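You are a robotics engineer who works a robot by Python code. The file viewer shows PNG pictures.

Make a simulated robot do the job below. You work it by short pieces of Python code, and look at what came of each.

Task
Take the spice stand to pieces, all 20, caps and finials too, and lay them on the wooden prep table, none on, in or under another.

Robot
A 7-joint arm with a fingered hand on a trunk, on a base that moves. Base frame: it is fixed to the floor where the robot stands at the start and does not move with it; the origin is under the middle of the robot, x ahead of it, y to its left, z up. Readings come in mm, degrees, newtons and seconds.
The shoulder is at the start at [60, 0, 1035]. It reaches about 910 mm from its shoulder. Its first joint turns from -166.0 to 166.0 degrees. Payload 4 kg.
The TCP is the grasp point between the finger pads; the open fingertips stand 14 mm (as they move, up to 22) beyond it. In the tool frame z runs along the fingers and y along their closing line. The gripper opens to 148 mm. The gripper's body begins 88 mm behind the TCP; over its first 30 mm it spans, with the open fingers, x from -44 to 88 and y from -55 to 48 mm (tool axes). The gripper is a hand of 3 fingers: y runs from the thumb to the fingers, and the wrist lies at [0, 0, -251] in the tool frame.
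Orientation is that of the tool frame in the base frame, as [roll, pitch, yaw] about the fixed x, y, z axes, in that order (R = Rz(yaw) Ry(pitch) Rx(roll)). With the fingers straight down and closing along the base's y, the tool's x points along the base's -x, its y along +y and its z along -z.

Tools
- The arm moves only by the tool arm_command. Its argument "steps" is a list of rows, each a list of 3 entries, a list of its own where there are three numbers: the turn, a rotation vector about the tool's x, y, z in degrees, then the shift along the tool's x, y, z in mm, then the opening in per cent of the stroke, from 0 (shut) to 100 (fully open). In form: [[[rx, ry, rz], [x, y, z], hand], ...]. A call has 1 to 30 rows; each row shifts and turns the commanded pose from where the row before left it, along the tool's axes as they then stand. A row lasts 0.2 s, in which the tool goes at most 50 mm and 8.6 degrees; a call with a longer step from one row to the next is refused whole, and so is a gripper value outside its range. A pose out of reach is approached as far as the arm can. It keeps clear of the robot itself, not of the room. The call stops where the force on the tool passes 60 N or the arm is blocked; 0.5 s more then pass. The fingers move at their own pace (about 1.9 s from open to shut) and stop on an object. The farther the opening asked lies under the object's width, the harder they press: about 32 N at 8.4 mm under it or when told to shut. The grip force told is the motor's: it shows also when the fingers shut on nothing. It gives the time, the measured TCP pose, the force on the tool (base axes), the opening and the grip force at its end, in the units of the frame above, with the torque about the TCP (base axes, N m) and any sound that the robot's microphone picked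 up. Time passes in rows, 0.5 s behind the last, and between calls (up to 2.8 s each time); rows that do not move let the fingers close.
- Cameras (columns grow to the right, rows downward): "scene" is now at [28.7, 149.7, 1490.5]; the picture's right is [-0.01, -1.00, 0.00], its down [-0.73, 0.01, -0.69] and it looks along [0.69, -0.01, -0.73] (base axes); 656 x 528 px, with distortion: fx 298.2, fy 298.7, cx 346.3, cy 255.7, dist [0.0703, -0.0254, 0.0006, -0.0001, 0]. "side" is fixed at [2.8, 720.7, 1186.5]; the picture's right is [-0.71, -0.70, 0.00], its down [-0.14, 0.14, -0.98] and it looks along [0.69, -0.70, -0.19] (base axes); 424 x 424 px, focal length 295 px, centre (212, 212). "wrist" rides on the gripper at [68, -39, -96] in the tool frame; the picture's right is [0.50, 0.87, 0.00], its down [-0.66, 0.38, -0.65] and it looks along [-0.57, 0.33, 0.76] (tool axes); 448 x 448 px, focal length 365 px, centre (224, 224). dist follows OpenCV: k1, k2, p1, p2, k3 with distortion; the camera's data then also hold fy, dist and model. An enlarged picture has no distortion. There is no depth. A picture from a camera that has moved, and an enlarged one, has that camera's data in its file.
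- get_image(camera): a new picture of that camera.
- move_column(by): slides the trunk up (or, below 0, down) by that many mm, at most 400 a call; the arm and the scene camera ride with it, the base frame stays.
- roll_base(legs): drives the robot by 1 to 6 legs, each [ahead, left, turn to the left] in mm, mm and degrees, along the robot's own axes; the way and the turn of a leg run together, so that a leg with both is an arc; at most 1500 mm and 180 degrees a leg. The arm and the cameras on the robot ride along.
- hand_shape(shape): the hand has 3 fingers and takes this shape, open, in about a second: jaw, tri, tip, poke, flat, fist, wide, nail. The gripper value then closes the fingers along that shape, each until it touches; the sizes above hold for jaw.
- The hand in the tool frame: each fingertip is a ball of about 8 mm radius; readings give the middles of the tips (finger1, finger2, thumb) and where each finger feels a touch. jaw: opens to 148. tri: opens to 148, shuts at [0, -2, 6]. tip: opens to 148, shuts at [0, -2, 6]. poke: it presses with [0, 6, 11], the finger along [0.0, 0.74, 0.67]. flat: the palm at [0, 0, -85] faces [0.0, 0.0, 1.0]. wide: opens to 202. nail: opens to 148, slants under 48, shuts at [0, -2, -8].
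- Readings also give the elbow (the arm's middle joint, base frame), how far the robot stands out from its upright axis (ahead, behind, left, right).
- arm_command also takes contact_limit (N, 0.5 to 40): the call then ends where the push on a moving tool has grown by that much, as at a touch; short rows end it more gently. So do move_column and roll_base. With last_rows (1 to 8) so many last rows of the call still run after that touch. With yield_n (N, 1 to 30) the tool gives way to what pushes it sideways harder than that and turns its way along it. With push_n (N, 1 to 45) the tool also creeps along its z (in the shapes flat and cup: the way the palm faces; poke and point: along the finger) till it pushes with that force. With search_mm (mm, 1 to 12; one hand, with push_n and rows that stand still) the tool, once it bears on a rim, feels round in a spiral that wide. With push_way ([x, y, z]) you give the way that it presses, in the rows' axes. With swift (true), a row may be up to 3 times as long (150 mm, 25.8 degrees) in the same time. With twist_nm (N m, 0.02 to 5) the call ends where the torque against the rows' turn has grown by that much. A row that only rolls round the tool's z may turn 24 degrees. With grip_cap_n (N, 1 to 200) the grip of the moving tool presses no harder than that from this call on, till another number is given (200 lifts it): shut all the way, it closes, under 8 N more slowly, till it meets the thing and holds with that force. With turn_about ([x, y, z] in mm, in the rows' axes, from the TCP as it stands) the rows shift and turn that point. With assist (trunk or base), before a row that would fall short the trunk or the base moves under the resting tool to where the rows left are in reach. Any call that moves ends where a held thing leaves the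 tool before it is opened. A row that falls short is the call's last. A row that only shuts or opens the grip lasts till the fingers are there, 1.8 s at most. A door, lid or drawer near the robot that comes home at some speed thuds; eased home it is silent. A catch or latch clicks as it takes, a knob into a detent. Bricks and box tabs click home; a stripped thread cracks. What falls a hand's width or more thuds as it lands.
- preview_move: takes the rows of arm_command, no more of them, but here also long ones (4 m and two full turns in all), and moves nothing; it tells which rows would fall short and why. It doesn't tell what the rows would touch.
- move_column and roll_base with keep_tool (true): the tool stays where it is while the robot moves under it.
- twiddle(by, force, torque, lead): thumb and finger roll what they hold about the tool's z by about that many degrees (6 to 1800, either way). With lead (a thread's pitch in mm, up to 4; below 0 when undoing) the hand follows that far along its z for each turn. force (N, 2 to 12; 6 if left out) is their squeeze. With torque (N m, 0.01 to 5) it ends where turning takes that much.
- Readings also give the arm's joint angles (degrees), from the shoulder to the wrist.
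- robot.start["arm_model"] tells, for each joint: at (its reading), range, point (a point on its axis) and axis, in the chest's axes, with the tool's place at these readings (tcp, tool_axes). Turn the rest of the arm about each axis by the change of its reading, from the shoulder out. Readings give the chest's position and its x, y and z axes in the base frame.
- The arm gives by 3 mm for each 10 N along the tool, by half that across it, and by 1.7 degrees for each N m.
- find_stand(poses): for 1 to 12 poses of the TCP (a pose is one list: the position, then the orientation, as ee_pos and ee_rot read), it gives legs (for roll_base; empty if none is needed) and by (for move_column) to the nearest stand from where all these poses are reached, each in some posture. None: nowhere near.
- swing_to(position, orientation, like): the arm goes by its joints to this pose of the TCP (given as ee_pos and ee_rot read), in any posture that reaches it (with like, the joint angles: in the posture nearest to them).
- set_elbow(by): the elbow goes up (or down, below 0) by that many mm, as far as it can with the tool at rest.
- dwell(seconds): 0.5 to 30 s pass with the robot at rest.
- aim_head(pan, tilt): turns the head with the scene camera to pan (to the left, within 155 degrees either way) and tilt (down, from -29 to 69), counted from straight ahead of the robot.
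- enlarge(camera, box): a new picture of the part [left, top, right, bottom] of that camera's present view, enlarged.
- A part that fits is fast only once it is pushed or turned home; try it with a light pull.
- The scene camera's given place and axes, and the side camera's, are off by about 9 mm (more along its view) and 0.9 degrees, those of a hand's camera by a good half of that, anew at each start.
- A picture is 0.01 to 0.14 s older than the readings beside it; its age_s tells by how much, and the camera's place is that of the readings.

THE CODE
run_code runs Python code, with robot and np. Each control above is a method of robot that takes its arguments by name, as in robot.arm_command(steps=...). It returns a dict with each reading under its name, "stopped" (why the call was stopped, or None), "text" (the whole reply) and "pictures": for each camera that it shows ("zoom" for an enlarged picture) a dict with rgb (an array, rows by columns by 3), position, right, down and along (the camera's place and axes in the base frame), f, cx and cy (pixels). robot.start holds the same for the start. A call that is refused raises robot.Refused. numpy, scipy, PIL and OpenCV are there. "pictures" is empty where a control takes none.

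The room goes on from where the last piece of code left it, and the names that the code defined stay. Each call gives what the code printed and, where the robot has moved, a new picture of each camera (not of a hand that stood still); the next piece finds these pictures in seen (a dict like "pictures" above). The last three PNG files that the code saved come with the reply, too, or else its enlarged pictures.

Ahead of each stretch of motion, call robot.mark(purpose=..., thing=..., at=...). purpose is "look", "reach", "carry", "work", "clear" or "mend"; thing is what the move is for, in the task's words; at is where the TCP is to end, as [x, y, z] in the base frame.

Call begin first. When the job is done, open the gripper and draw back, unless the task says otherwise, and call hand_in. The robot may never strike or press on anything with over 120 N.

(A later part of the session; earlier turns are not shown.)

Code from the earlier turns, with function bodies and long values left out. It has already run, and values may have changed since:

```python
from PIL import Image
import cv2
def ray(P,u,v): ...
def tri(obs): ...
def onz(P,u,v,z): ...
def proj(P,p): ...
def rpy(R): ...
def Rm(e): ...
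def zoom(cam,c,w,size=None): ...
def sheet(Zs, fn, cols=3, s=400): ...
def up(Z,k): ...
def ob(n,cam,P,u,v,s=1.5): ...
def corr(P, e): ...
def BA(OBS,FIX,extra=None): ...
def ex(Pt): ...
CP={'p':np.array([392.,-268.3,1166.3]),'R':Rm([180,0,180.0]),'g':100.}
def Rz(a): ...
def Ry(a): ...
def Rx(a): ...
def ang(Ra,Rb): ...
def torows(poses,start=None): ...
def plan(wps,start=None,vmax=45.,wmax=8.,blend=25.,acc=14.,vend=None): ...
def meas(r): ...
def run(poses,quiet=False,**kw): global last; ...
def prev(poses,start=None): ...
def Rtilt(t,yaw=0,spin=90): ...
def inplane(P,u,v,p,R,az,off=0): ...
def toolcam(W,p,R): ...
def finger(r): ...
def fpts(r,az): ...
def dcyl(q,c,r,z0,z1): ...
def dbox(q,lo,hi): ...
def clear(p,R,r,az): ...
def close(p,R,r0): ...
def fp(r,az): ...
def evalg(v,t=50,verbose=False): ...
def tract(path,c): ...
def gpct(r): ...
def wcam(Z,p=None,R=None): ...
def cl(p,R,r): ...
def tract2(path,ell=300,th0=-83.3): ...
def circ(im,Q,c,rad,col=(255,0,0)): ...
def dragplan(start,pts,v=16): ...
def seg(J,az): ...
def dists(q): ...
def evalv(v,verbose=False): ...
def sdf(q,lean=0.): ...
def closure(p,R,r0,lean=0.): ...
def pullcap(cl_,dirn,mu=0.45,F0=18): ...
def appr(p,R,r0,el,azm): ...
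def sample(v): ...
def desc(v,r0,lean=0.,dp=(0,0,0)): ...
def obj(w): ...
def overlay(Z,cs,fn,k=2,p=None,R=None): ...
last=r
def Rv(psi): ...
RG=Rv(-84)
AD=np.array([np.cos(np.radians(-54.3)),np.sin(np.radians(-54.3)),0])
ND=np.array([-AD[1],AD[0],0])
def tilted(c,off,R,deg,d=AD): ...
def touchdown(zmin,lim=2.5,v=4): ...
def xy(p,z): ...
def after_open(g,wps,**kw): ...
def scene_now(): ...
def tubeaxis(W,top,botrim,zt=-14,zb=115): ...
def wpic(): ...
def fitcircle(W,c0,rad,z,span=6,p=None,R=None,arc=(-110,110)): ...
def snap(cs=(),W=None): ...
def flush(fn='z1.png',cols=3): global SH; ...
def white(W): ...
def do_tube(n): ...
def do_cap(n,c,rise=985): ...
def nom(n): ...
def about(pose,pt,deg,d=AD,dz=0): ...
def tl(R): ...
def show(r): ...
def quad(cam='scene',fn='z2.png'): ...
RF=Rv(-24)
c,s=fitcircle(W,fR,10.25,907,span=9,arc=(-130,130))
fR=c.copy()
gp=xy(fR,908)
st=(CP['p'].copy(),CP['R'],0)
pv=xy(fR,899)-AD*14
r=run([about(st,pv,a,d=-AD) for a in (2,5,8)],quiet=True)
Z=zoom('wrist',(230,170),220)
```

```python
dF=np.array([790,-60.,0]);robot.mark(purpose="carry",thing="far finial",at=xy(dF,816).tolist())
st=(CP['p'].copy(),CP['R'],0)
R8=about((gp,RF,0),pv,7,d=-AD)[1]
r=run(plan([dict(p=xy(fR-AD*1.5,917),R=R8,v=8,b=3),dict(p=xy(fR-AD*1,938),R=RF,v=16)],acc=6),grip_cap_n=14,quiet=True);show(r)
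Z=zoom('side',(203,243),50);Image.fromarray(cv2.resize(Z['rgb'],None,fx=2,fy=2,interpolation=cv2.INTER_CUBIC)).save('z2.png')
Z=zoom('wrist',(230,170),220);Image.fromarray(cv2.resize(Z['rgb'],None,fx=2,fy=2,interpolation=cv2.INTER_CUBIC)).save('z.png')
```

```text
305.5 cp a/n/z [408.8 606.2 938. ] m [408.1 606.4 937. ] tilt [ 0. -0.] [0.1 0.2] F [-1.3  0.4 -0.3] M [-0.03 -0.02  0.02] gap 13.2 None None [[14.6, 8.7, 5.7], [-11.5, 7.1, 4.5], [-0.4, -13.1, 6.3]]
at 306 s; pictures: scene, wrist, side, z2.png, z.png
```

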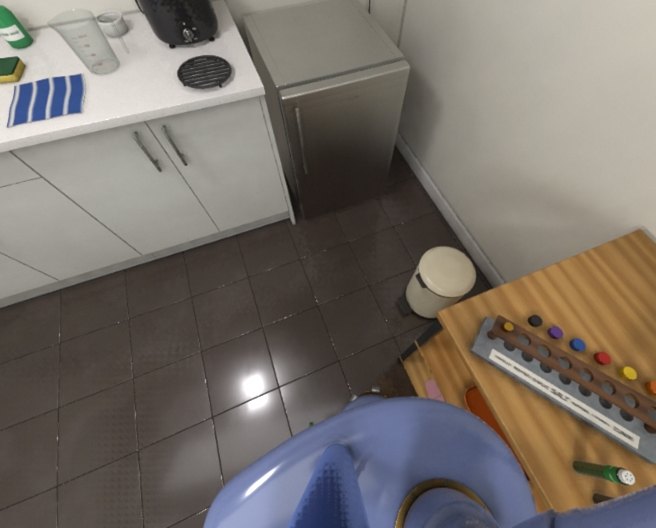

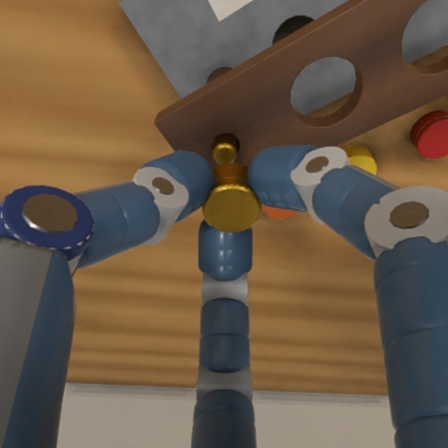

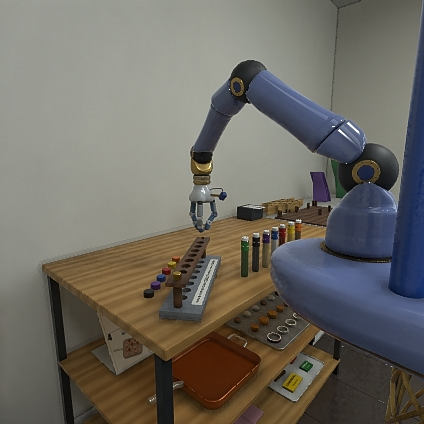

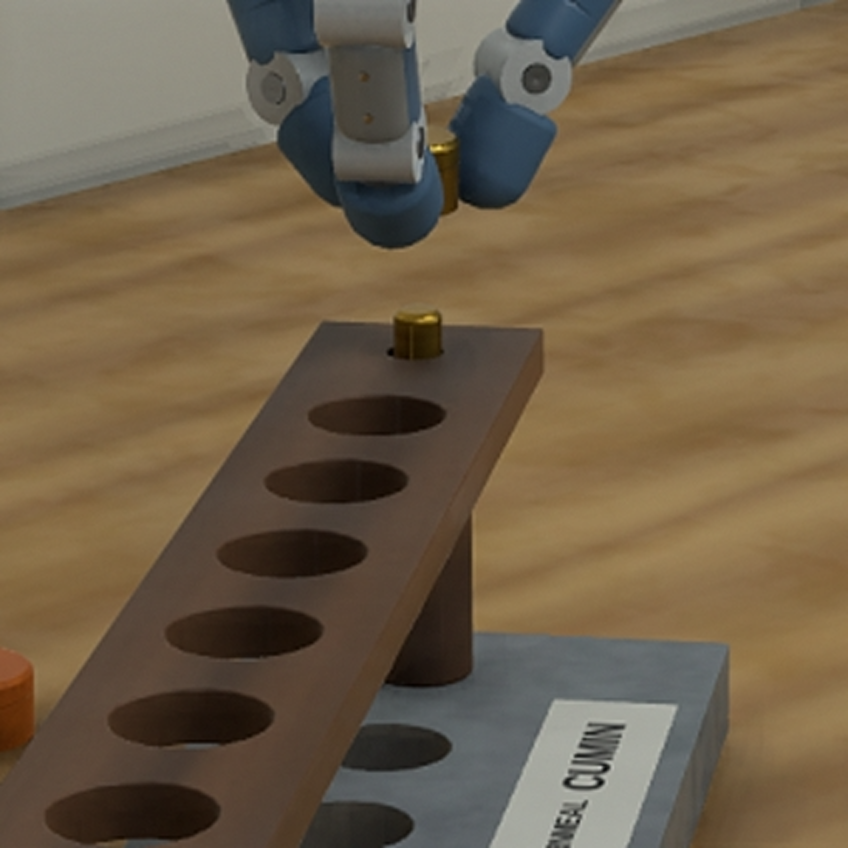

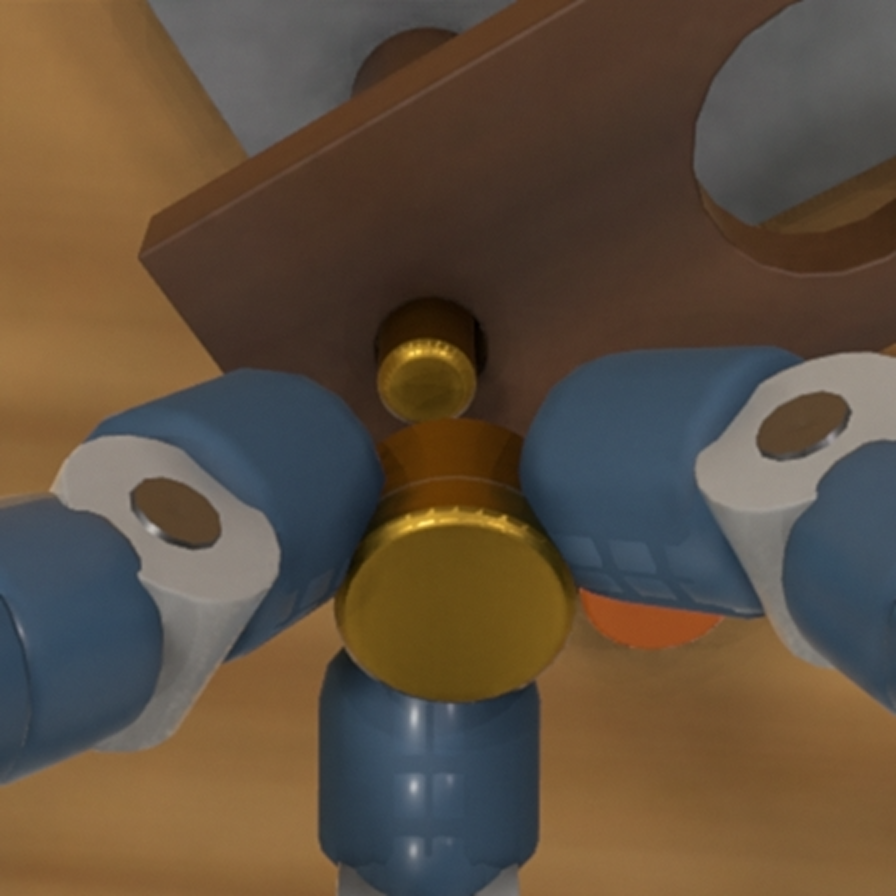

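```python
W=wpic();PINR,s=fitcircle(W,fR,5,901,span=5,arc=(-180,180));print('pinR',PINR,s)
r=run(plan([dict(p=xy(dF,936),b=45),dict(p=xy(dF,822))]));snap()
if not r['stopped']:
    r=touchdown(810);snap()
    robot.mark(purpose="clear",thing="far finial",at=xy(dF,950).tolist())
    r=run([(CP['p'],RF,gpct(26))]*2,quiet=True);print(r.get('heard'));snap()
    fL=np.array([526.3,303.9,0]);robot.mark(purpose="reach",thing="near finial",at=xy(fL,908).tolist())
    r=run(plan([dict(p=xy(dF,955),b=45),dict(p=xy(fL,960),R=RG,b=22),dict(p=xy(fL,933))]));print(r.get('heard'))
    W=wpic();c,s=fitcircle(W,fL,10.25,907,span=7,arc=(-130,130));print(c,s,c@AD,c@ND)
    overlay(W,[(c,10.25),(xy(c,892),10.25)],'w.png',k=2)
flush()
```

```text
pinR [729.66  21.93 901.  ] 6.8371825
t 307.6 rows 8 pos [790.8 -58.7 823.8] err [0.8 1.3 1.8] rerr [0.03 0.31 0.1 ] F [0.1, -0.3, 1.2] M [0.03, 0.04, 0.03] gap 13.6 13.5 q [-1.2, 70.0, -25.5, 60.8, 29.5, 55.3, -92.1]
STOPPED stopped in row 4: the force on the tool changed by as much as was asked; the commanded pose now lies on the row's line, as far along as the tool got
touch z [791.2, -60.4, 815.0] [0.6, 0.7, 0.0] True None
None
t 314.8 rows 17 pos [527.1 303.4 933.6] err [ 0.8 -0.5  0.6] rerr [-0.4  -0.04  0.2 ] F [-0.5, -0.3, -0.4] M [0.05, 0.01, -0.02] gap 35.3 0.0 q [-71.9, 35.7, -42.6, 116.6, 36.0, 41.6, 0.3]
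None
[524.5 304.9 907. ] 6.174012 58.463098006972004 603.8595251972325
at 315 s; pictures: scene, wrist, side, w.png, z1.png
```

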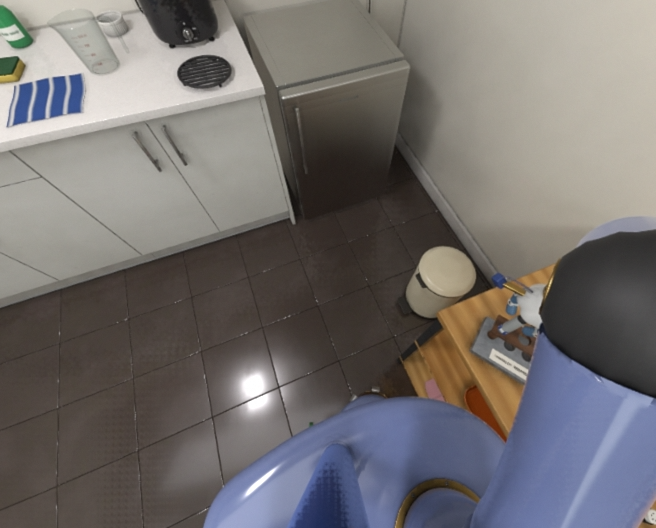

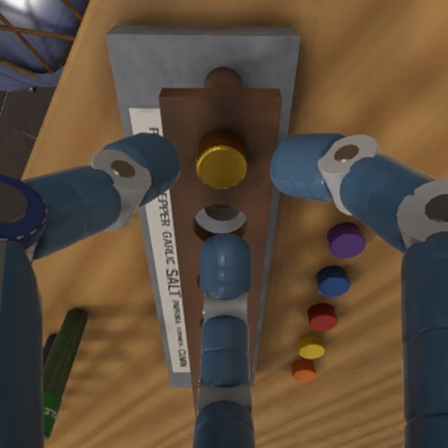

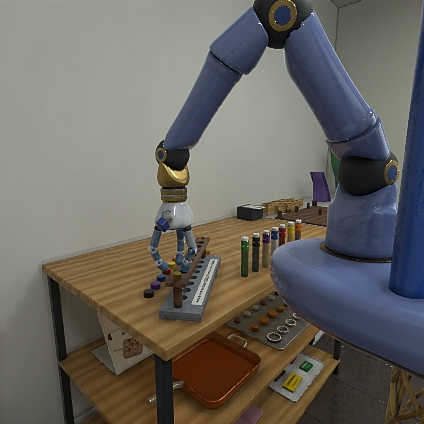

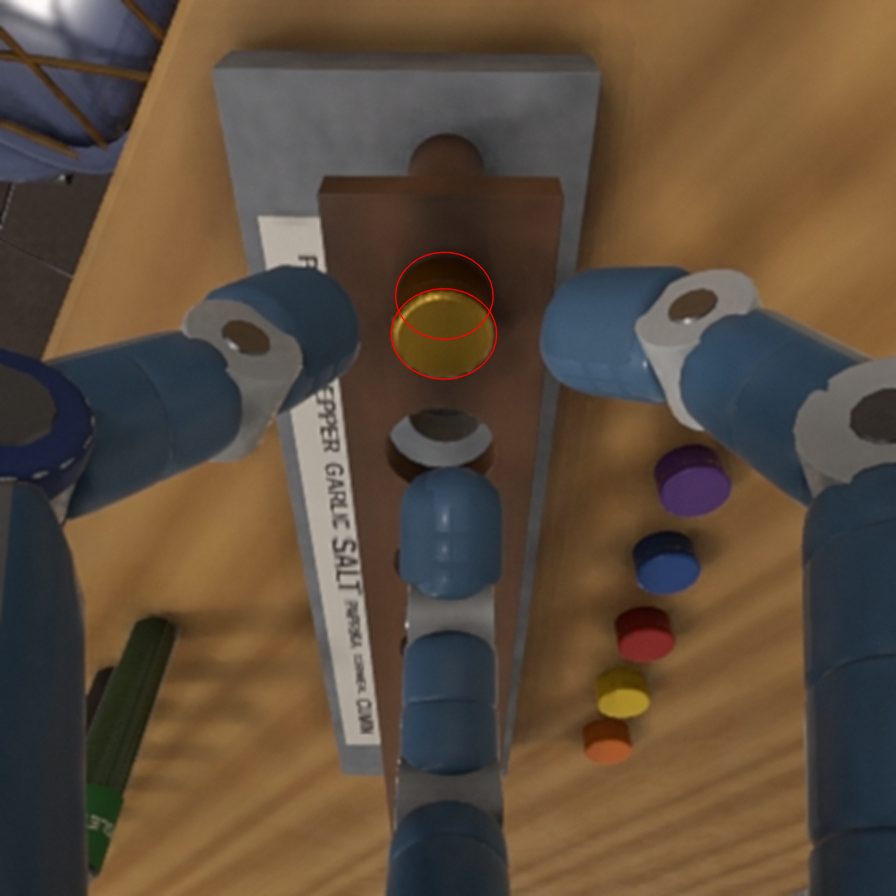

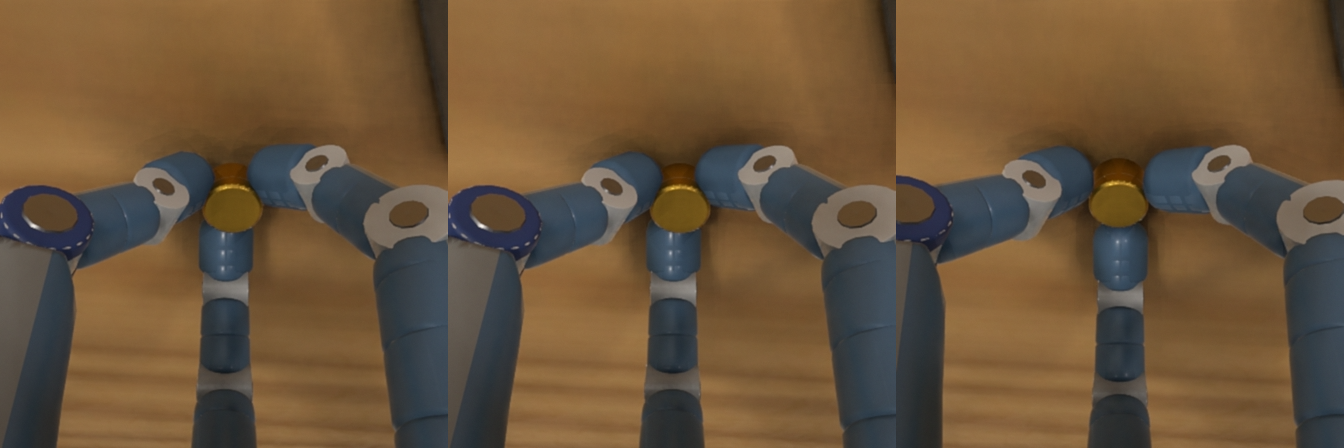

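```python
fL=c.copy()+AD*0.5;gp=xy(fL,907.5)
r=run(plan([dict(p=xy(fL,921),b=5,v=14,g=gpct(24)),dict(p=gp,v=10)],acc=8));snap()
r=run([(CP['p'],RG,0)]*2,grip_cap_n=200,quiet=True);show(r);print(r.get('touch'),r['gripper_force']);snap()
robot.mark(purpose="work",thing="near finial (pry it loose)",at=gp.tolist())
pv=xy(fL,899)+AD*13;st=(gp,RG,0)
r=run([about(st,pv,a,d=AD) for a in (2,5,8)],quiet=True);show(r);print(r.get('touch'));snap();flush()
Z=zoom('side',(180,283),50);Image.fromarray(cv2.resize(Z['rgb'],None,fx=2,fy=2,interpolation=cv2.INTER_CUBIC)).save('z2.png')
```

```text
t 315.8 rows 4 pos [525.  304.6 909. ] err [0.21 0.11 1.5 ] rerr [-0.29 -0.13  0.2 ] F [0.5, 1.1, 0.6] M [0.04, 0.0, -0.02] gap 30.9 0.0 q [-69.6, 38.4, -39.3, 117.1, 38.9, 38.2, -1.8]
317.1 cp a/n/z [ 59.  603.9 907.5] m [ 58.8 603.8 908.9] tilt [-0. -0.] [-0.3  0.1] F [-0.2 -1.1 -0.4] M [ 0.02 -0.03 -0.01] gap 13.9 None None [[10.9, 8.0, 5.6], [-14.2, 7.3, 6.1], [-0.6, -12.9, 4.4]]
[[6.6, 6.5, 5.7], [-9.1, 4.6, 5.9], [-1.1, -8.6, 4.9]] 32.2
318.1 cp a/n/z [ 60.3 603.9 909.2] m [ 59.8 604.1 909.4] tilt [ 8. -0.] [8.  0.2] F [-0.4 -0.5  0.6] M [ 0.02 -0.   -0.02] gap 14.0 None None [[10.9, 8.0, 5.6], [-14.2, 7.3, 6.1], [-0.6, -12.9, 4.4]]
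[[6.6, 5.7, 5.6], [-9.5, 4.6, 5.2], [1.0, -9.5, 5.4]]
at 318 s; pictures: scene, wrist, side, z1.png, z2.png
```

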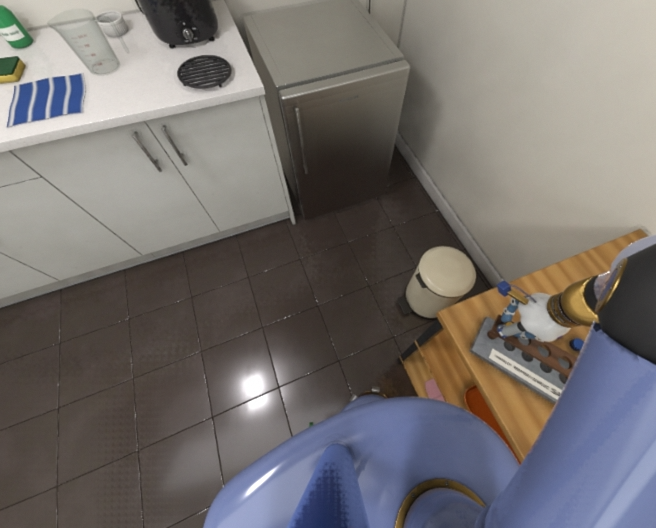

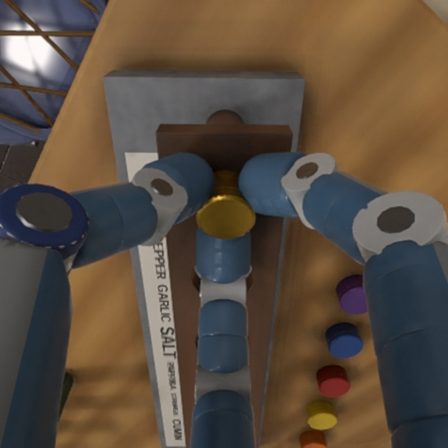

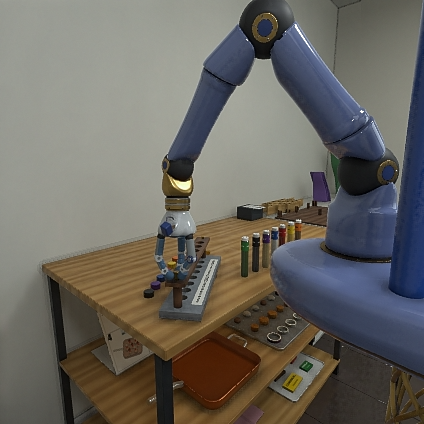

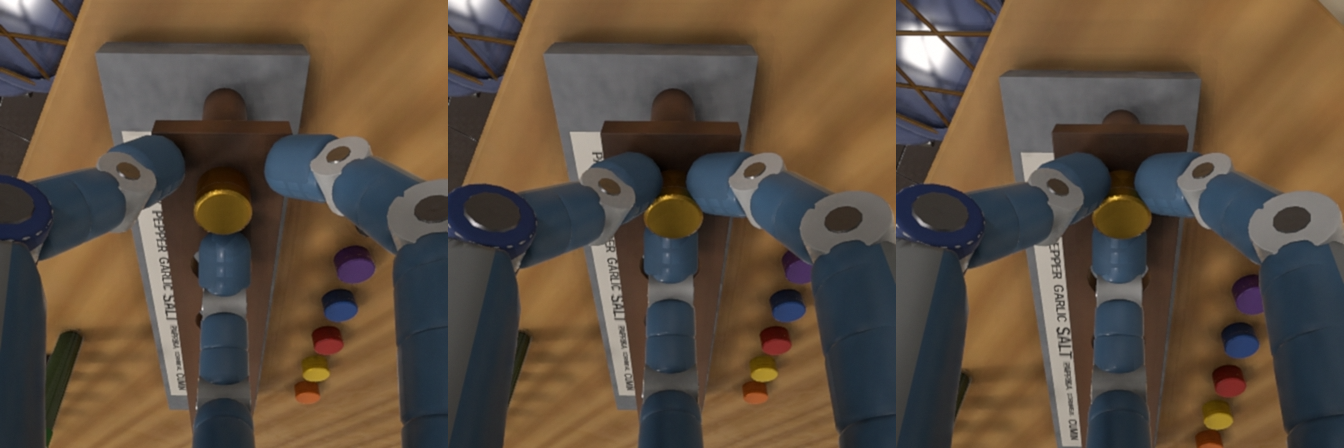

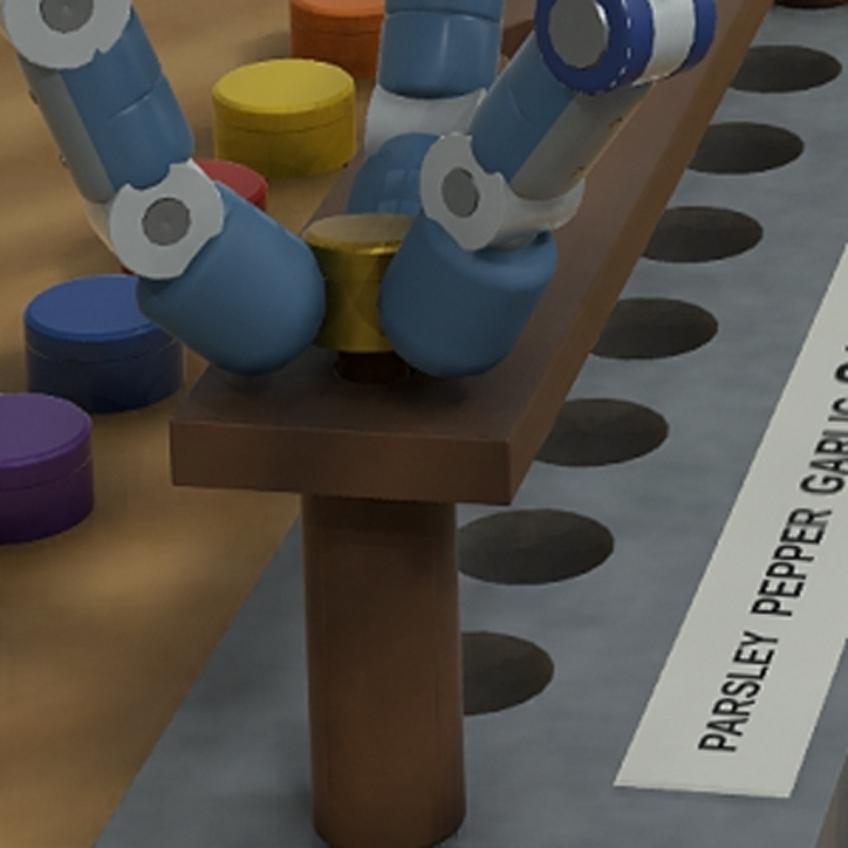

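```python
dL=np.array([510,130.,0]);robot.mark(purpose="carry",thing="near finial",at=xy(dL,816).tolist())
r=run(plan([dict(p=xy(fL+AD*1,917),v=8,b=3),dict(p=xy(fL+AD*1,938),R=RG,v=16,b=14),dict(p=xy(dL,936),b=50),dict(p=xy(dL,823))],acc=9),grip_cap_n=10);print(r.get('heard'));snap()
if not r['stopped']:
    r=touchdown(810);snap()
    Z=zoom('side',(222,290),50);Image.fromarray(cv2.resize(Z['rgb'],None,fx=1.5,fy=1.5,interpolation=cv2.INTER_CUBIC)).save('z2.png')
flush()
```

```text
t 321.4 rows 14 pos [509.  128.6 822.4] err [-1.  -1.4 -0.6] rerr [-0.13  0.29  0.3 ] F [-0.5, 0.3, -0.3] M [-0.02, -0.01, 0.0] gap 13.1 10.2 q [-29.3, 40.4, -17.6, 134.0, 57.4, 13.3, -47.4]
None
STOPPED stopped in row 4: the force on the tool changed by as much as was asked; the commanded pose now lies on the row's line, as far along as the tool got
touch z [509.4, 129.7, 814.7] [-0.5, 0.4, 2.7] True None
at 323 s; pictures: scene, wrist, side, z2.png, z1.png
```

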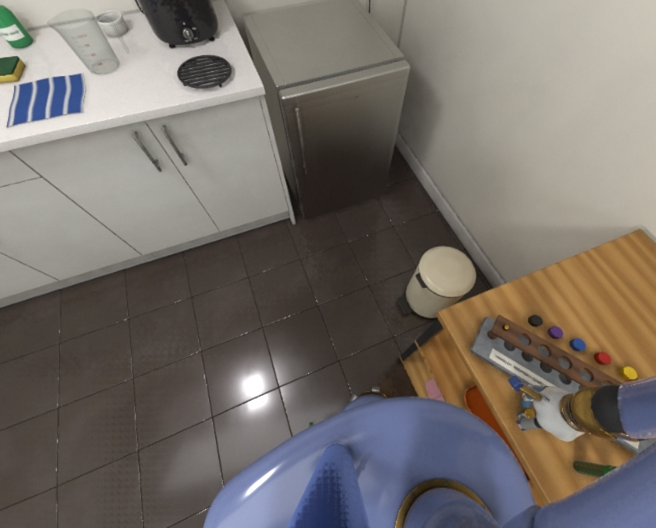

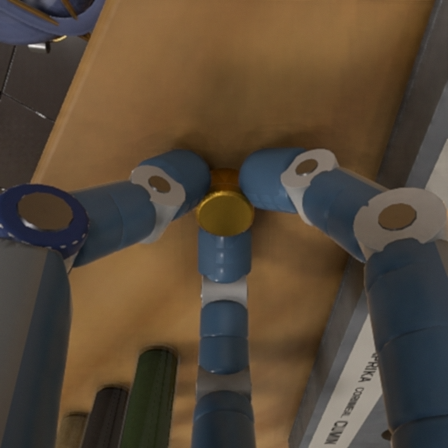

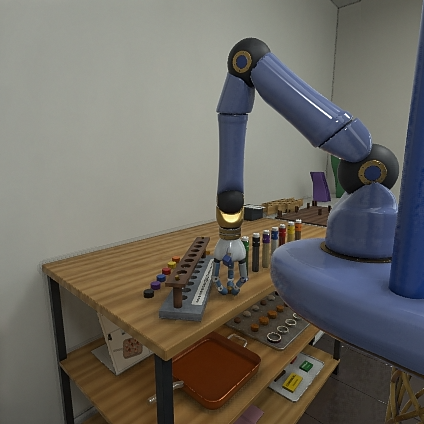

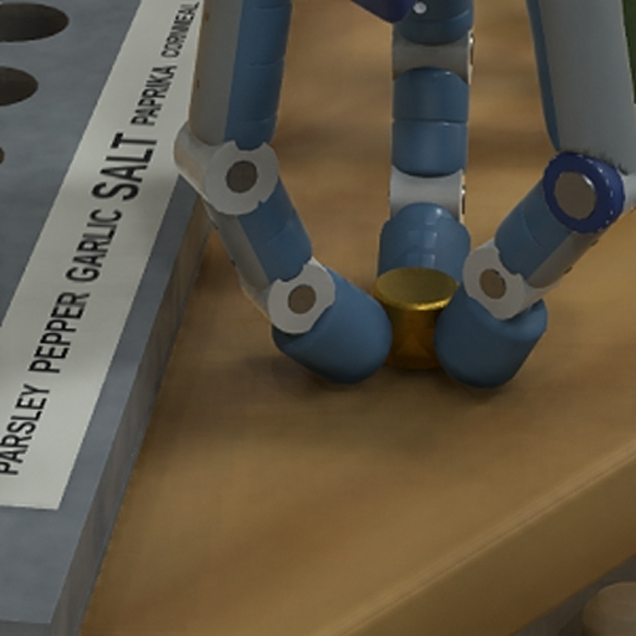

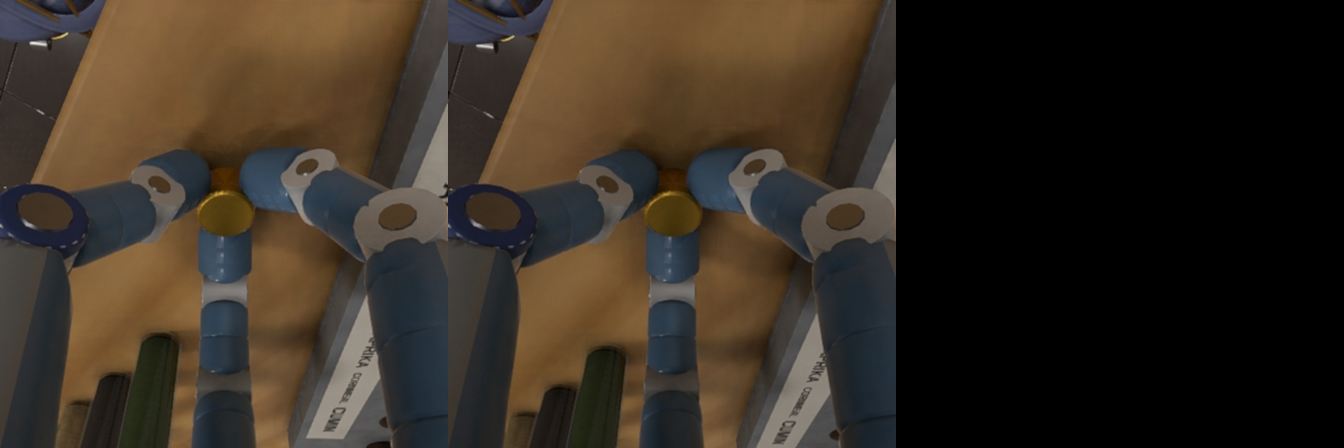

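```python
robot.mark(purpose="clear",thing="near finial",at=xy(dL,930).tolist())
r=run([(CP['p'],RG,gpct(24))]*2,quiet=True);print(r.get('heard'))
pinL=np.array([524.8,304.5,0]);pinR=xy(PINR,0);rc=(pinL+pinR)/2;RR_=Rv(-54)
gR=xy(rc+ND*10.5,894.5)
robot.mark(purpose="reach",thing="rail",at=gR.tolist())
r=run(plan([dict(p=xy(dL,860),b=0),dict(p=xy(dL,945),b=45,g=gpct(40)),dict(p=xy(gR,945),R=RR_,g=gpct(60),b=15),dict(p=xy(gR,925))]))
W=wpic();Q=wcam(up(W,2));im=cv2.resize(W['rgb'],None,fx=2,fy=2,interpolation=cv2.INTER_CUBIC)
u=(pinR-pinL)/np.linalg.norm(pinR-pinL);v=np.array([-u[1],u[0],0])
def line(im,Q,a,b,col=(255,0,0)):
    P=[proj(Q,a+(b-a)*t) for t in np.linspace(0,1,30)]
    cv2.polylines(im,[np.int32(np.array(P)*8)],False,col,1,cv2.LINE_AA,3)
for s_ in (-24,24): line(im,Q,xy(rc+v*s_-u*190,892),xy(rc+v*s_+u*100,892))
circ(im,Q,xy(rc,892),14.75)
Image.fromarray(im).save('w.png')
```

```text
None
t 327.2 rows 10 pos [635.9 169.6 925.6] err [0.14 0.26 0.6 ] rerr [-0.04  0.22  0.2 ] F [-0.7, -0.2, 0.6] M [0.01, -0.02, -0.03] gap 100.2 0.2 q [-39.7, 38.8, -32.6, 107.6, 30.0, 42.7, -46.1]
at 327 s; pictures: scene, wrist, side, w.png
```

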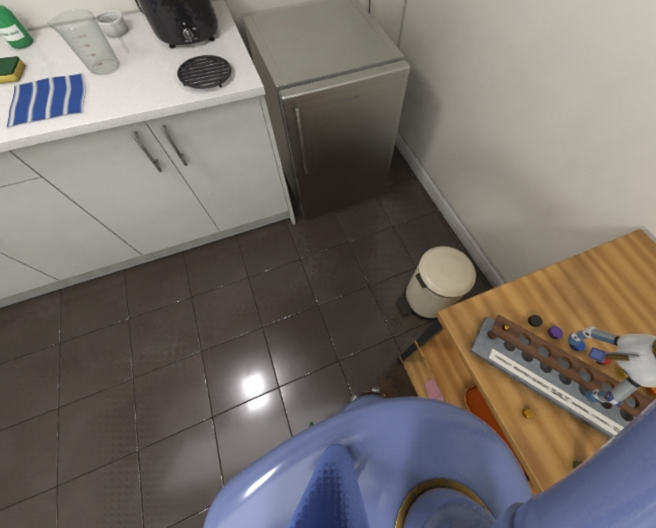

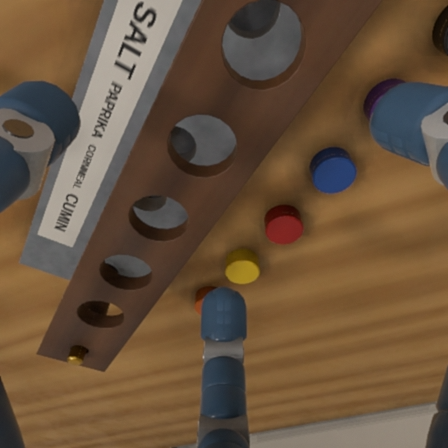

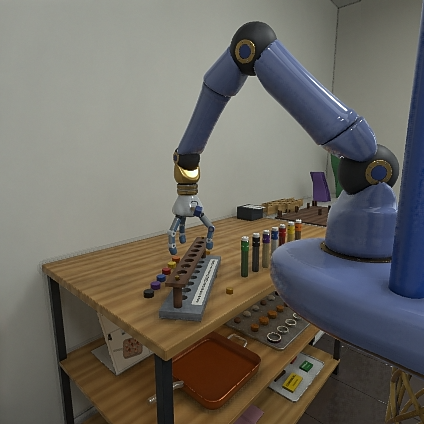

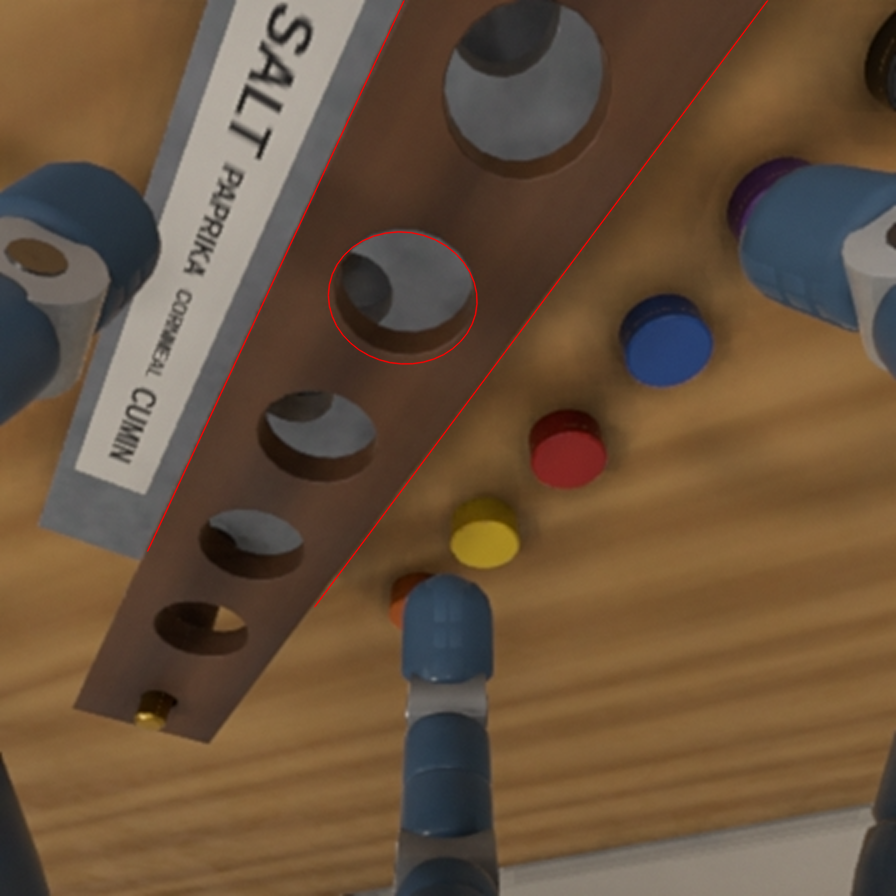

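```python
for nm,p,R in (('opt1',xy(311*AD+795.5*ND,813),RR_),('opt2',np.array([692,-290,813.]),Rv(-90))):
    print(nm,p);prev(plan([dict(p=xy(CP['p'],960)),dict(p=xy(p,960),R=R),dict(p=p)]))
```

```text
opt1 [827.49 211.65 813.  ]
11 every row is in reach
fingertips at the last pose, as now bent (base frame): [[821.0, 271.0, 807.0], [880.0, 188.0, 807.0], [778.0, 177.0, 807.0]]
opt2 [ 692. -290.  813.]
17 every row is in reach
fingertips at the last pose, as now bent (base frame): [[722.0, -239.0, 807.0], [721.0, -341.0, 807.0], [632.0, -290.0, 807.0]]
at 327 s; pictures: scene, wrist, side
```

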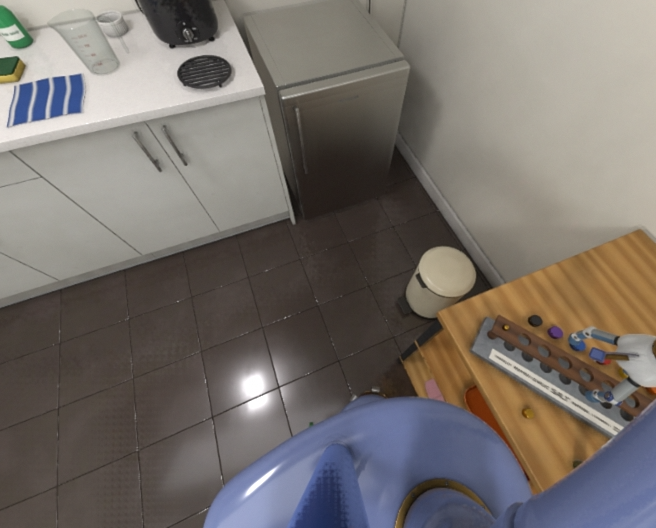

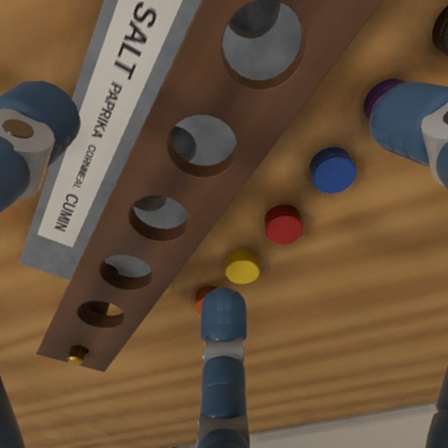

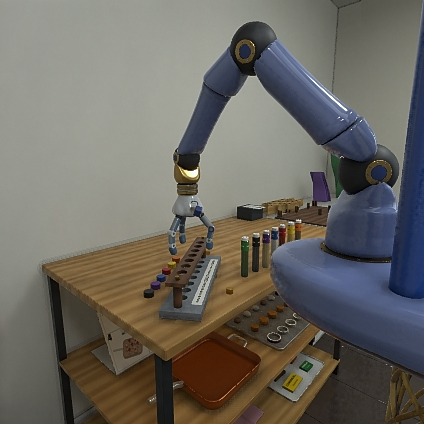

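```python
Q=wcam(W)
for nm,uv in (('blue',(333.5,174.5)),('red',(284,228)),('yellow',(242.5,269.5))):
    q=onz(Q,*uv,816.5);print(nm,q,q@AD,q@ND)
r=run(plan([dict(p=gR,v=16)],acc=9),quiet=True)
r=run([(CP['p'],RR_,0)]*2,grip_cap_n=20,quiet=True);show(r);print(r.get('touch'),r['gripper_force']);snap()
dR=xy(311*AD+796.5*ND,815)
if r['finger_gap']>40:
    robot.mark(purpose="carry",thing="rail",at=dR.tolist())
    r=run(plan([dict(p=gR+[0,0,12],v=6)],acc=5),quiet=True);show(r);snap()
flush()
Z=zoom('side',(190,275),90);Image.fromarray(cv2.resize(Z['rgb'],None,fx=2,fy=2,interpolation=cv2.INTER_CUBIC)).save('z2.png')
```

```text
blue [715.58 213.19 816.5 ] 244.44128915334753 705.514730813772
red [747.51 168.65 816.5 ] 299.24909070543913 705.4539207478218
yellow [777.48 123.04 816.5 ] 353.7726477620768 703.1736058542607
330.7 cp a/n/z [233.5 615.1 894.5] m [232.8 615.3 893.3] tilt [ 0. -0.] [0.1 0.1] F [ 0.9  0.5 -0.3] M [ 0.01  0.01 -0.01] gap 61.0 None None [[32.0, 18.9, 6.6], [-26.7, 17.8, 5.6], [0.5, -42.7, 6.0]]
[[31.8, 12.1, 5.2], [-26.9, 12.1, 5.8], [0.2, -35.8, 5.8]] 20.4
331.7 cp a/n/z [233.5 615.1 906.5] m [233.1 615.3 905.6] tilt [ 0. -0.] [0.1 0.1] F [-0.2  0.4 -0.7] M [ 0.01 -0.03  0.02] gap 53.1 None None [[14.0, 16.1, 1.2], [-10.7, 15.7, 1.7], [0.4, -41.8, 6.7]]
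at 332 s; pictures: scene, wrist, side, z1.png, z2.png
```

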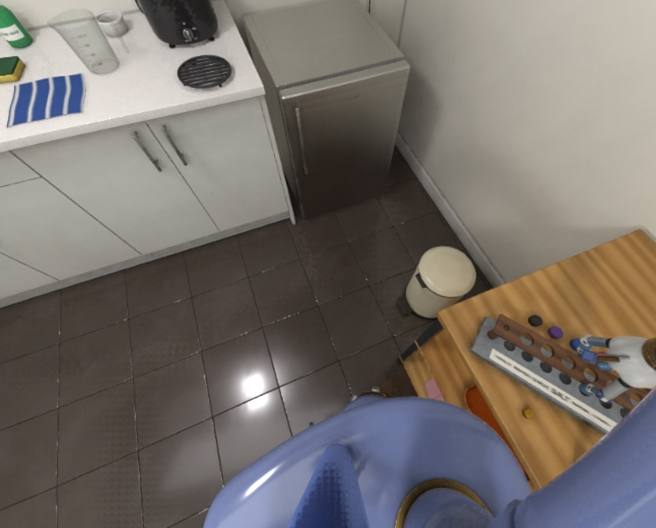

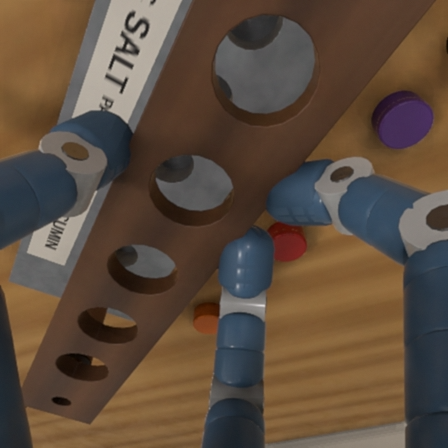

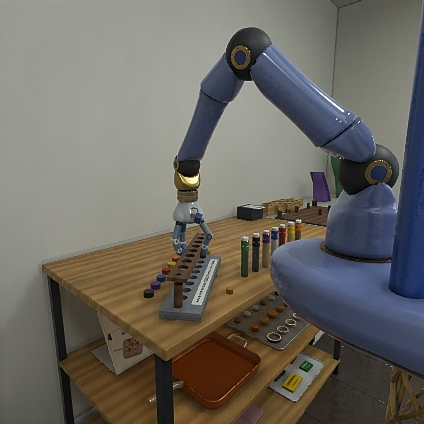

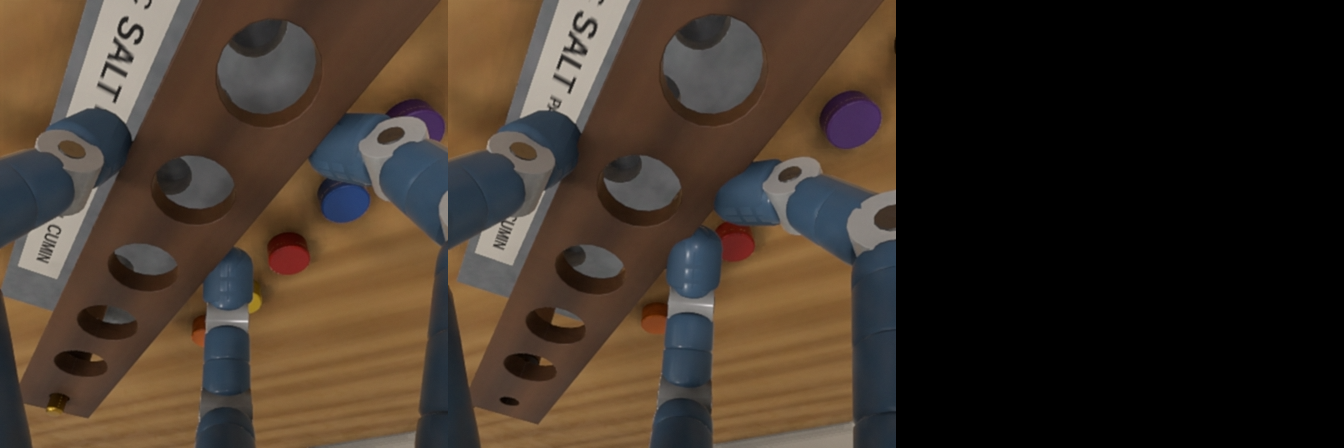

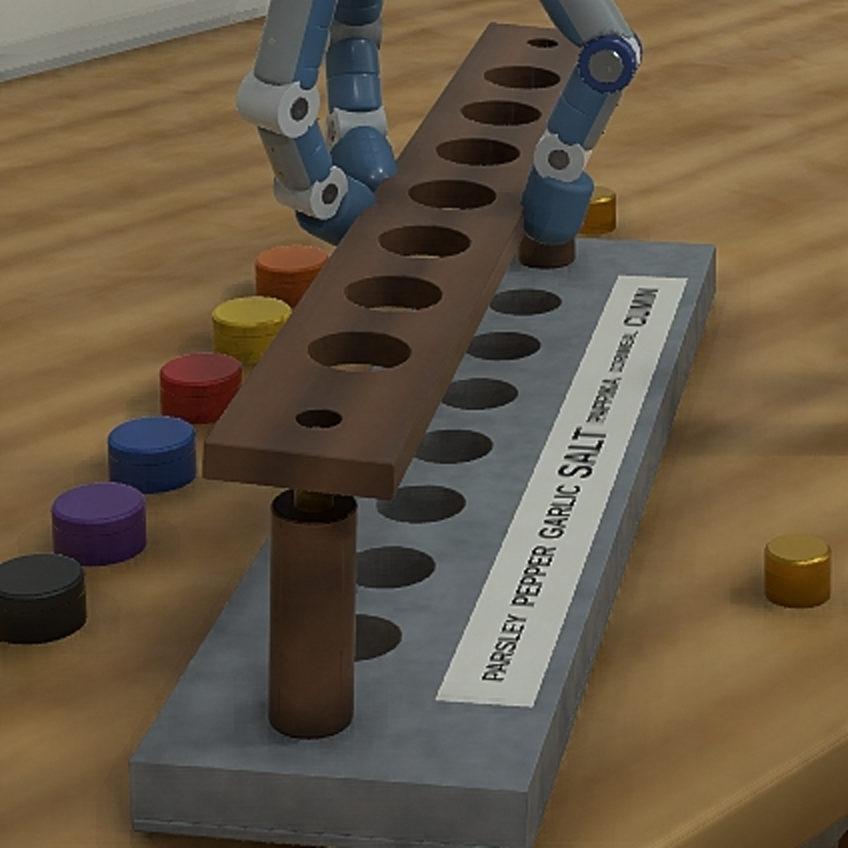

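```python
dR=xy(308*AD+793*ND,815)
for tt in (4,2.5,0):
    Rl=tilted(np.zeros(3),np.zeros(3),RR_,tt,d=ND)[1]
    ps=plan([dict(p=gR+[0,0,42],v=14,b=14),dict(p=xy(dR,925),R=Rl,b=55,v=32),dict(p=xy(dR,824),v=28)],acc=8)
    r=prev(ps+[(xy(dR,809),Rl,0)])
    if 'every row is in reach' in r['text']: break
print(tt)
r=run(ps,grip_cap_n=13);show(r);snap()
if not r['stopped']:
    r=touchdown(806);show(r);snap()
flush()
Z=zoom('side',(160,272),90);Image.fromarray(cv2.resize(Z['rgb'],None,fx=2,fy=2,interpolation=cv2.INTER_CUBIC)).save('z2.png')
```

```text
16 every row is in reach
fingertips at the last pose, as now bent (base frame): [[828.0, 234.0, 807.0], [842.0, 214.0, 807.0], [790.0, 189.0, 806.0]]
4
t 335.4 rows 15 pos [823.1 212.9 824.9] err [-0.61  0.27  0.9 ] rerr [-0.05  0.21  0.  ] F [-0.4, 0.1, -1.2] M [0.0, -0.02, 0.04] gap 53.2 13.0 q [-20.0, 86.9, -29.6, 22.5, 29.1, 77.4, -27.0]
335.4 cp a/n/z [308. 793. 824.] m [307.4 792.7 824.9] tilt [0. 4.] [0.1 4.2] F [-0.3 -0.3 -1.2] M [ 0.02 -0.01  0.04] gap 53.2 None None [[15.3, 14.6, 2.4], [-12.3, 15.1, 2.6], [0.2, -43.3, 5.5]]
STOPPED stopped in row 5: the force on the tool changed by as much as was asked; the commanded pose now lies on the row's line, as far along as the tool got
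touch z [823.2, 212.9, 811.0] [-0.2, -1.0, -0.2] True None
336.9 cp a/n/z [308. 793. 811.] m [307.5 792.7 811. ] tilt [0. 4.] [0.1 4.2] F [ 0.7 -0.7 -0.2] M [0.03 0.01 0.  ] gap 53.7 None stopped in row 5: the force on the tool changed by as much as was asked; the commanded pose now lies on the row's line, as far along as the tool got [[15.3, 14.6, 2.4], [-12.3, 15.1, 2.6], [0.2, -43.3, 5.5]]
at 337 s; pictures: scene, wrist, side, z1.png, z2.png
```

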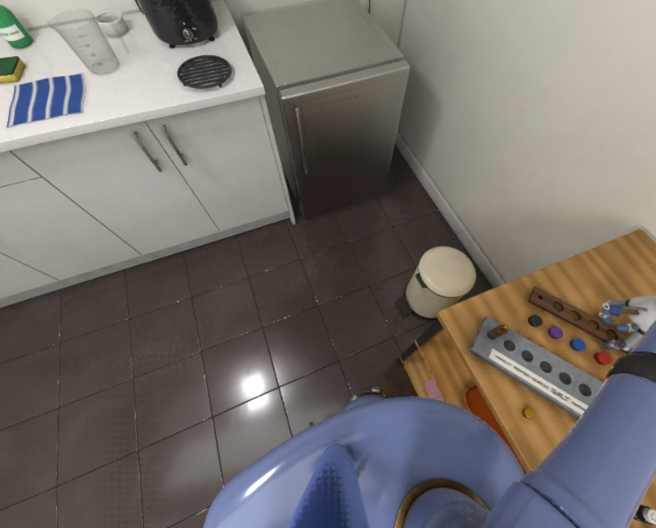

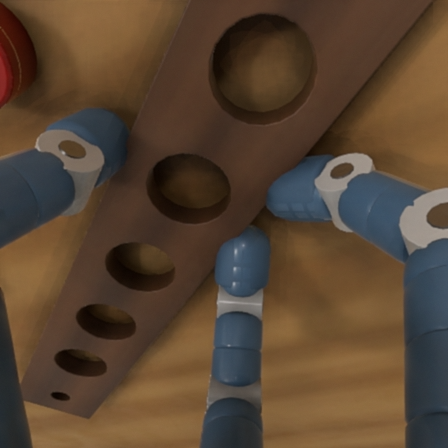

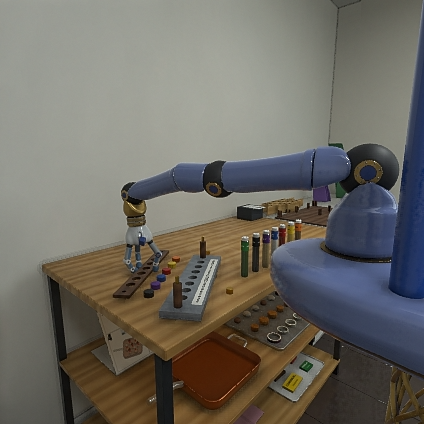

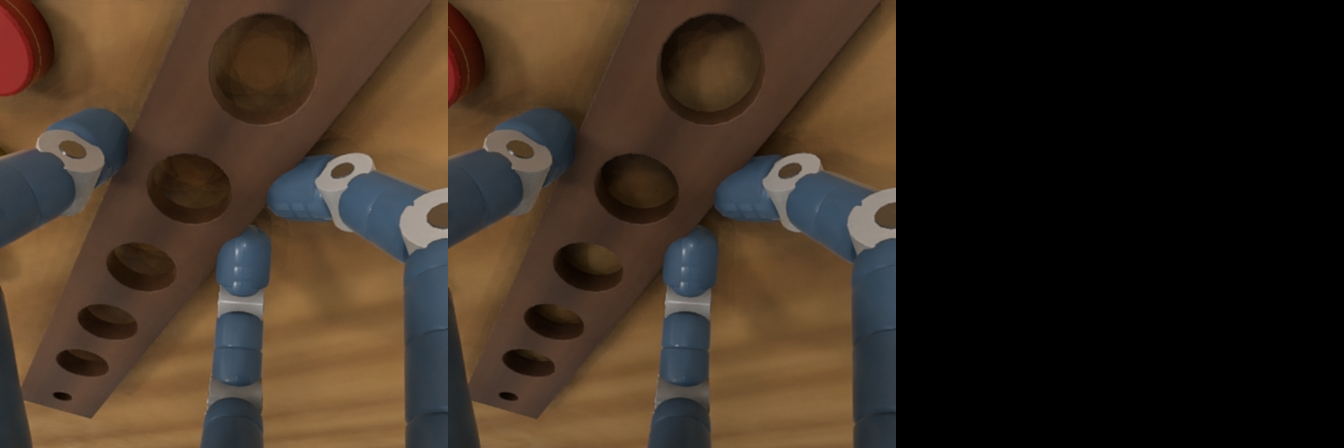

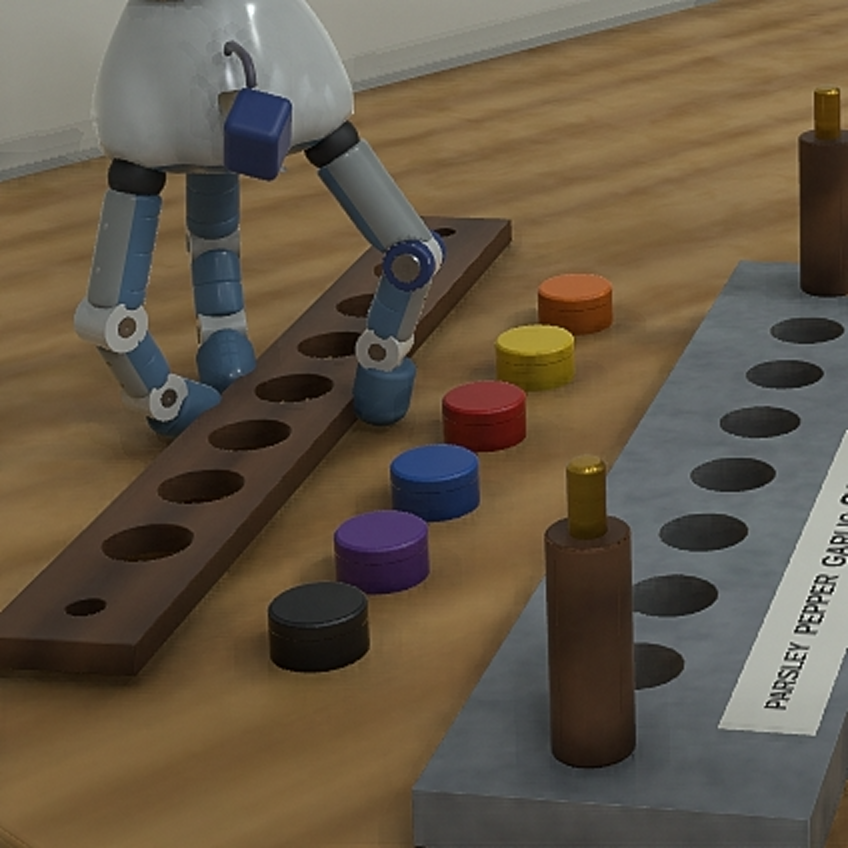

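```python
robot.mark(purpose="clear",thing="rail",at=xy(dR,900).tolist())
r=run([(CP['p']+[0,0,1],CP['R'],gpct(46)),(CP['p']+[0,0,3],CP['R'],gpct(50)),(CP['p']+[0,0,4],CP['R'],gpct(50))],quiet=True);show(r);snap()
pR=xy(PINR,0);RP1=Rv(-163.7)
robot.mark(purpose="reach",thing="far post",at=xy(pR,880).tolist())
r=run(plan([dict(p=xy(dR,850),b=0),dict(p=xy(dR-ND*25,945),R=Rv(-75),b=50,g=gpct(42)),dict(p=xy(pR,948),R=RP1,g=gpct(28),b=12),dict(p=xy(pR,926))]));print(r.get('heard'))
W=wpic();c,s=fitcircle(W,pR,11,883,span=9,arc=(-130,130));c5,s5=fitcircle(W,c,5,901,span=5,arc=(-180,180));print(c,s,c5,s5)
overlay(W,[(c,11),(c5,5),(xy(c,822.5),11)],'w.png',k=2);flush()
```

```text
338.1 cp a/n/z [308. 793. 815.] m [305.9 793.  817.8] tilt [0. 4.] [0.1 4.1] F [-0.3 -0.2  2.3] M [ 0.05 -0.07  0.02] gap 83.8 None None [[37.8, 24.1, 5.6], [-36.5, 24.4, 6.1], [-0.3, -57.0, 5.9]]
t 342.2 rows 18 pos [727.9  23.9 926.2] err [-1.76  1.97  0.2 ] rerr [-0.12  0.07  0.  ] F [-0.5, 0.3, -0.2] M [0.0, -0.02, -0.01] gap 38.2 0.0 q [-27.1, 55.8, -49.4, 87.0, 46.6, 59.6, 39.1]
None
[731.46  22.13 883.  ] 7.626113 [730.86  21.93 901.  ] 7.3468704
at 342 s; pictures: scene, wrist, side, w.png, z1.png
```

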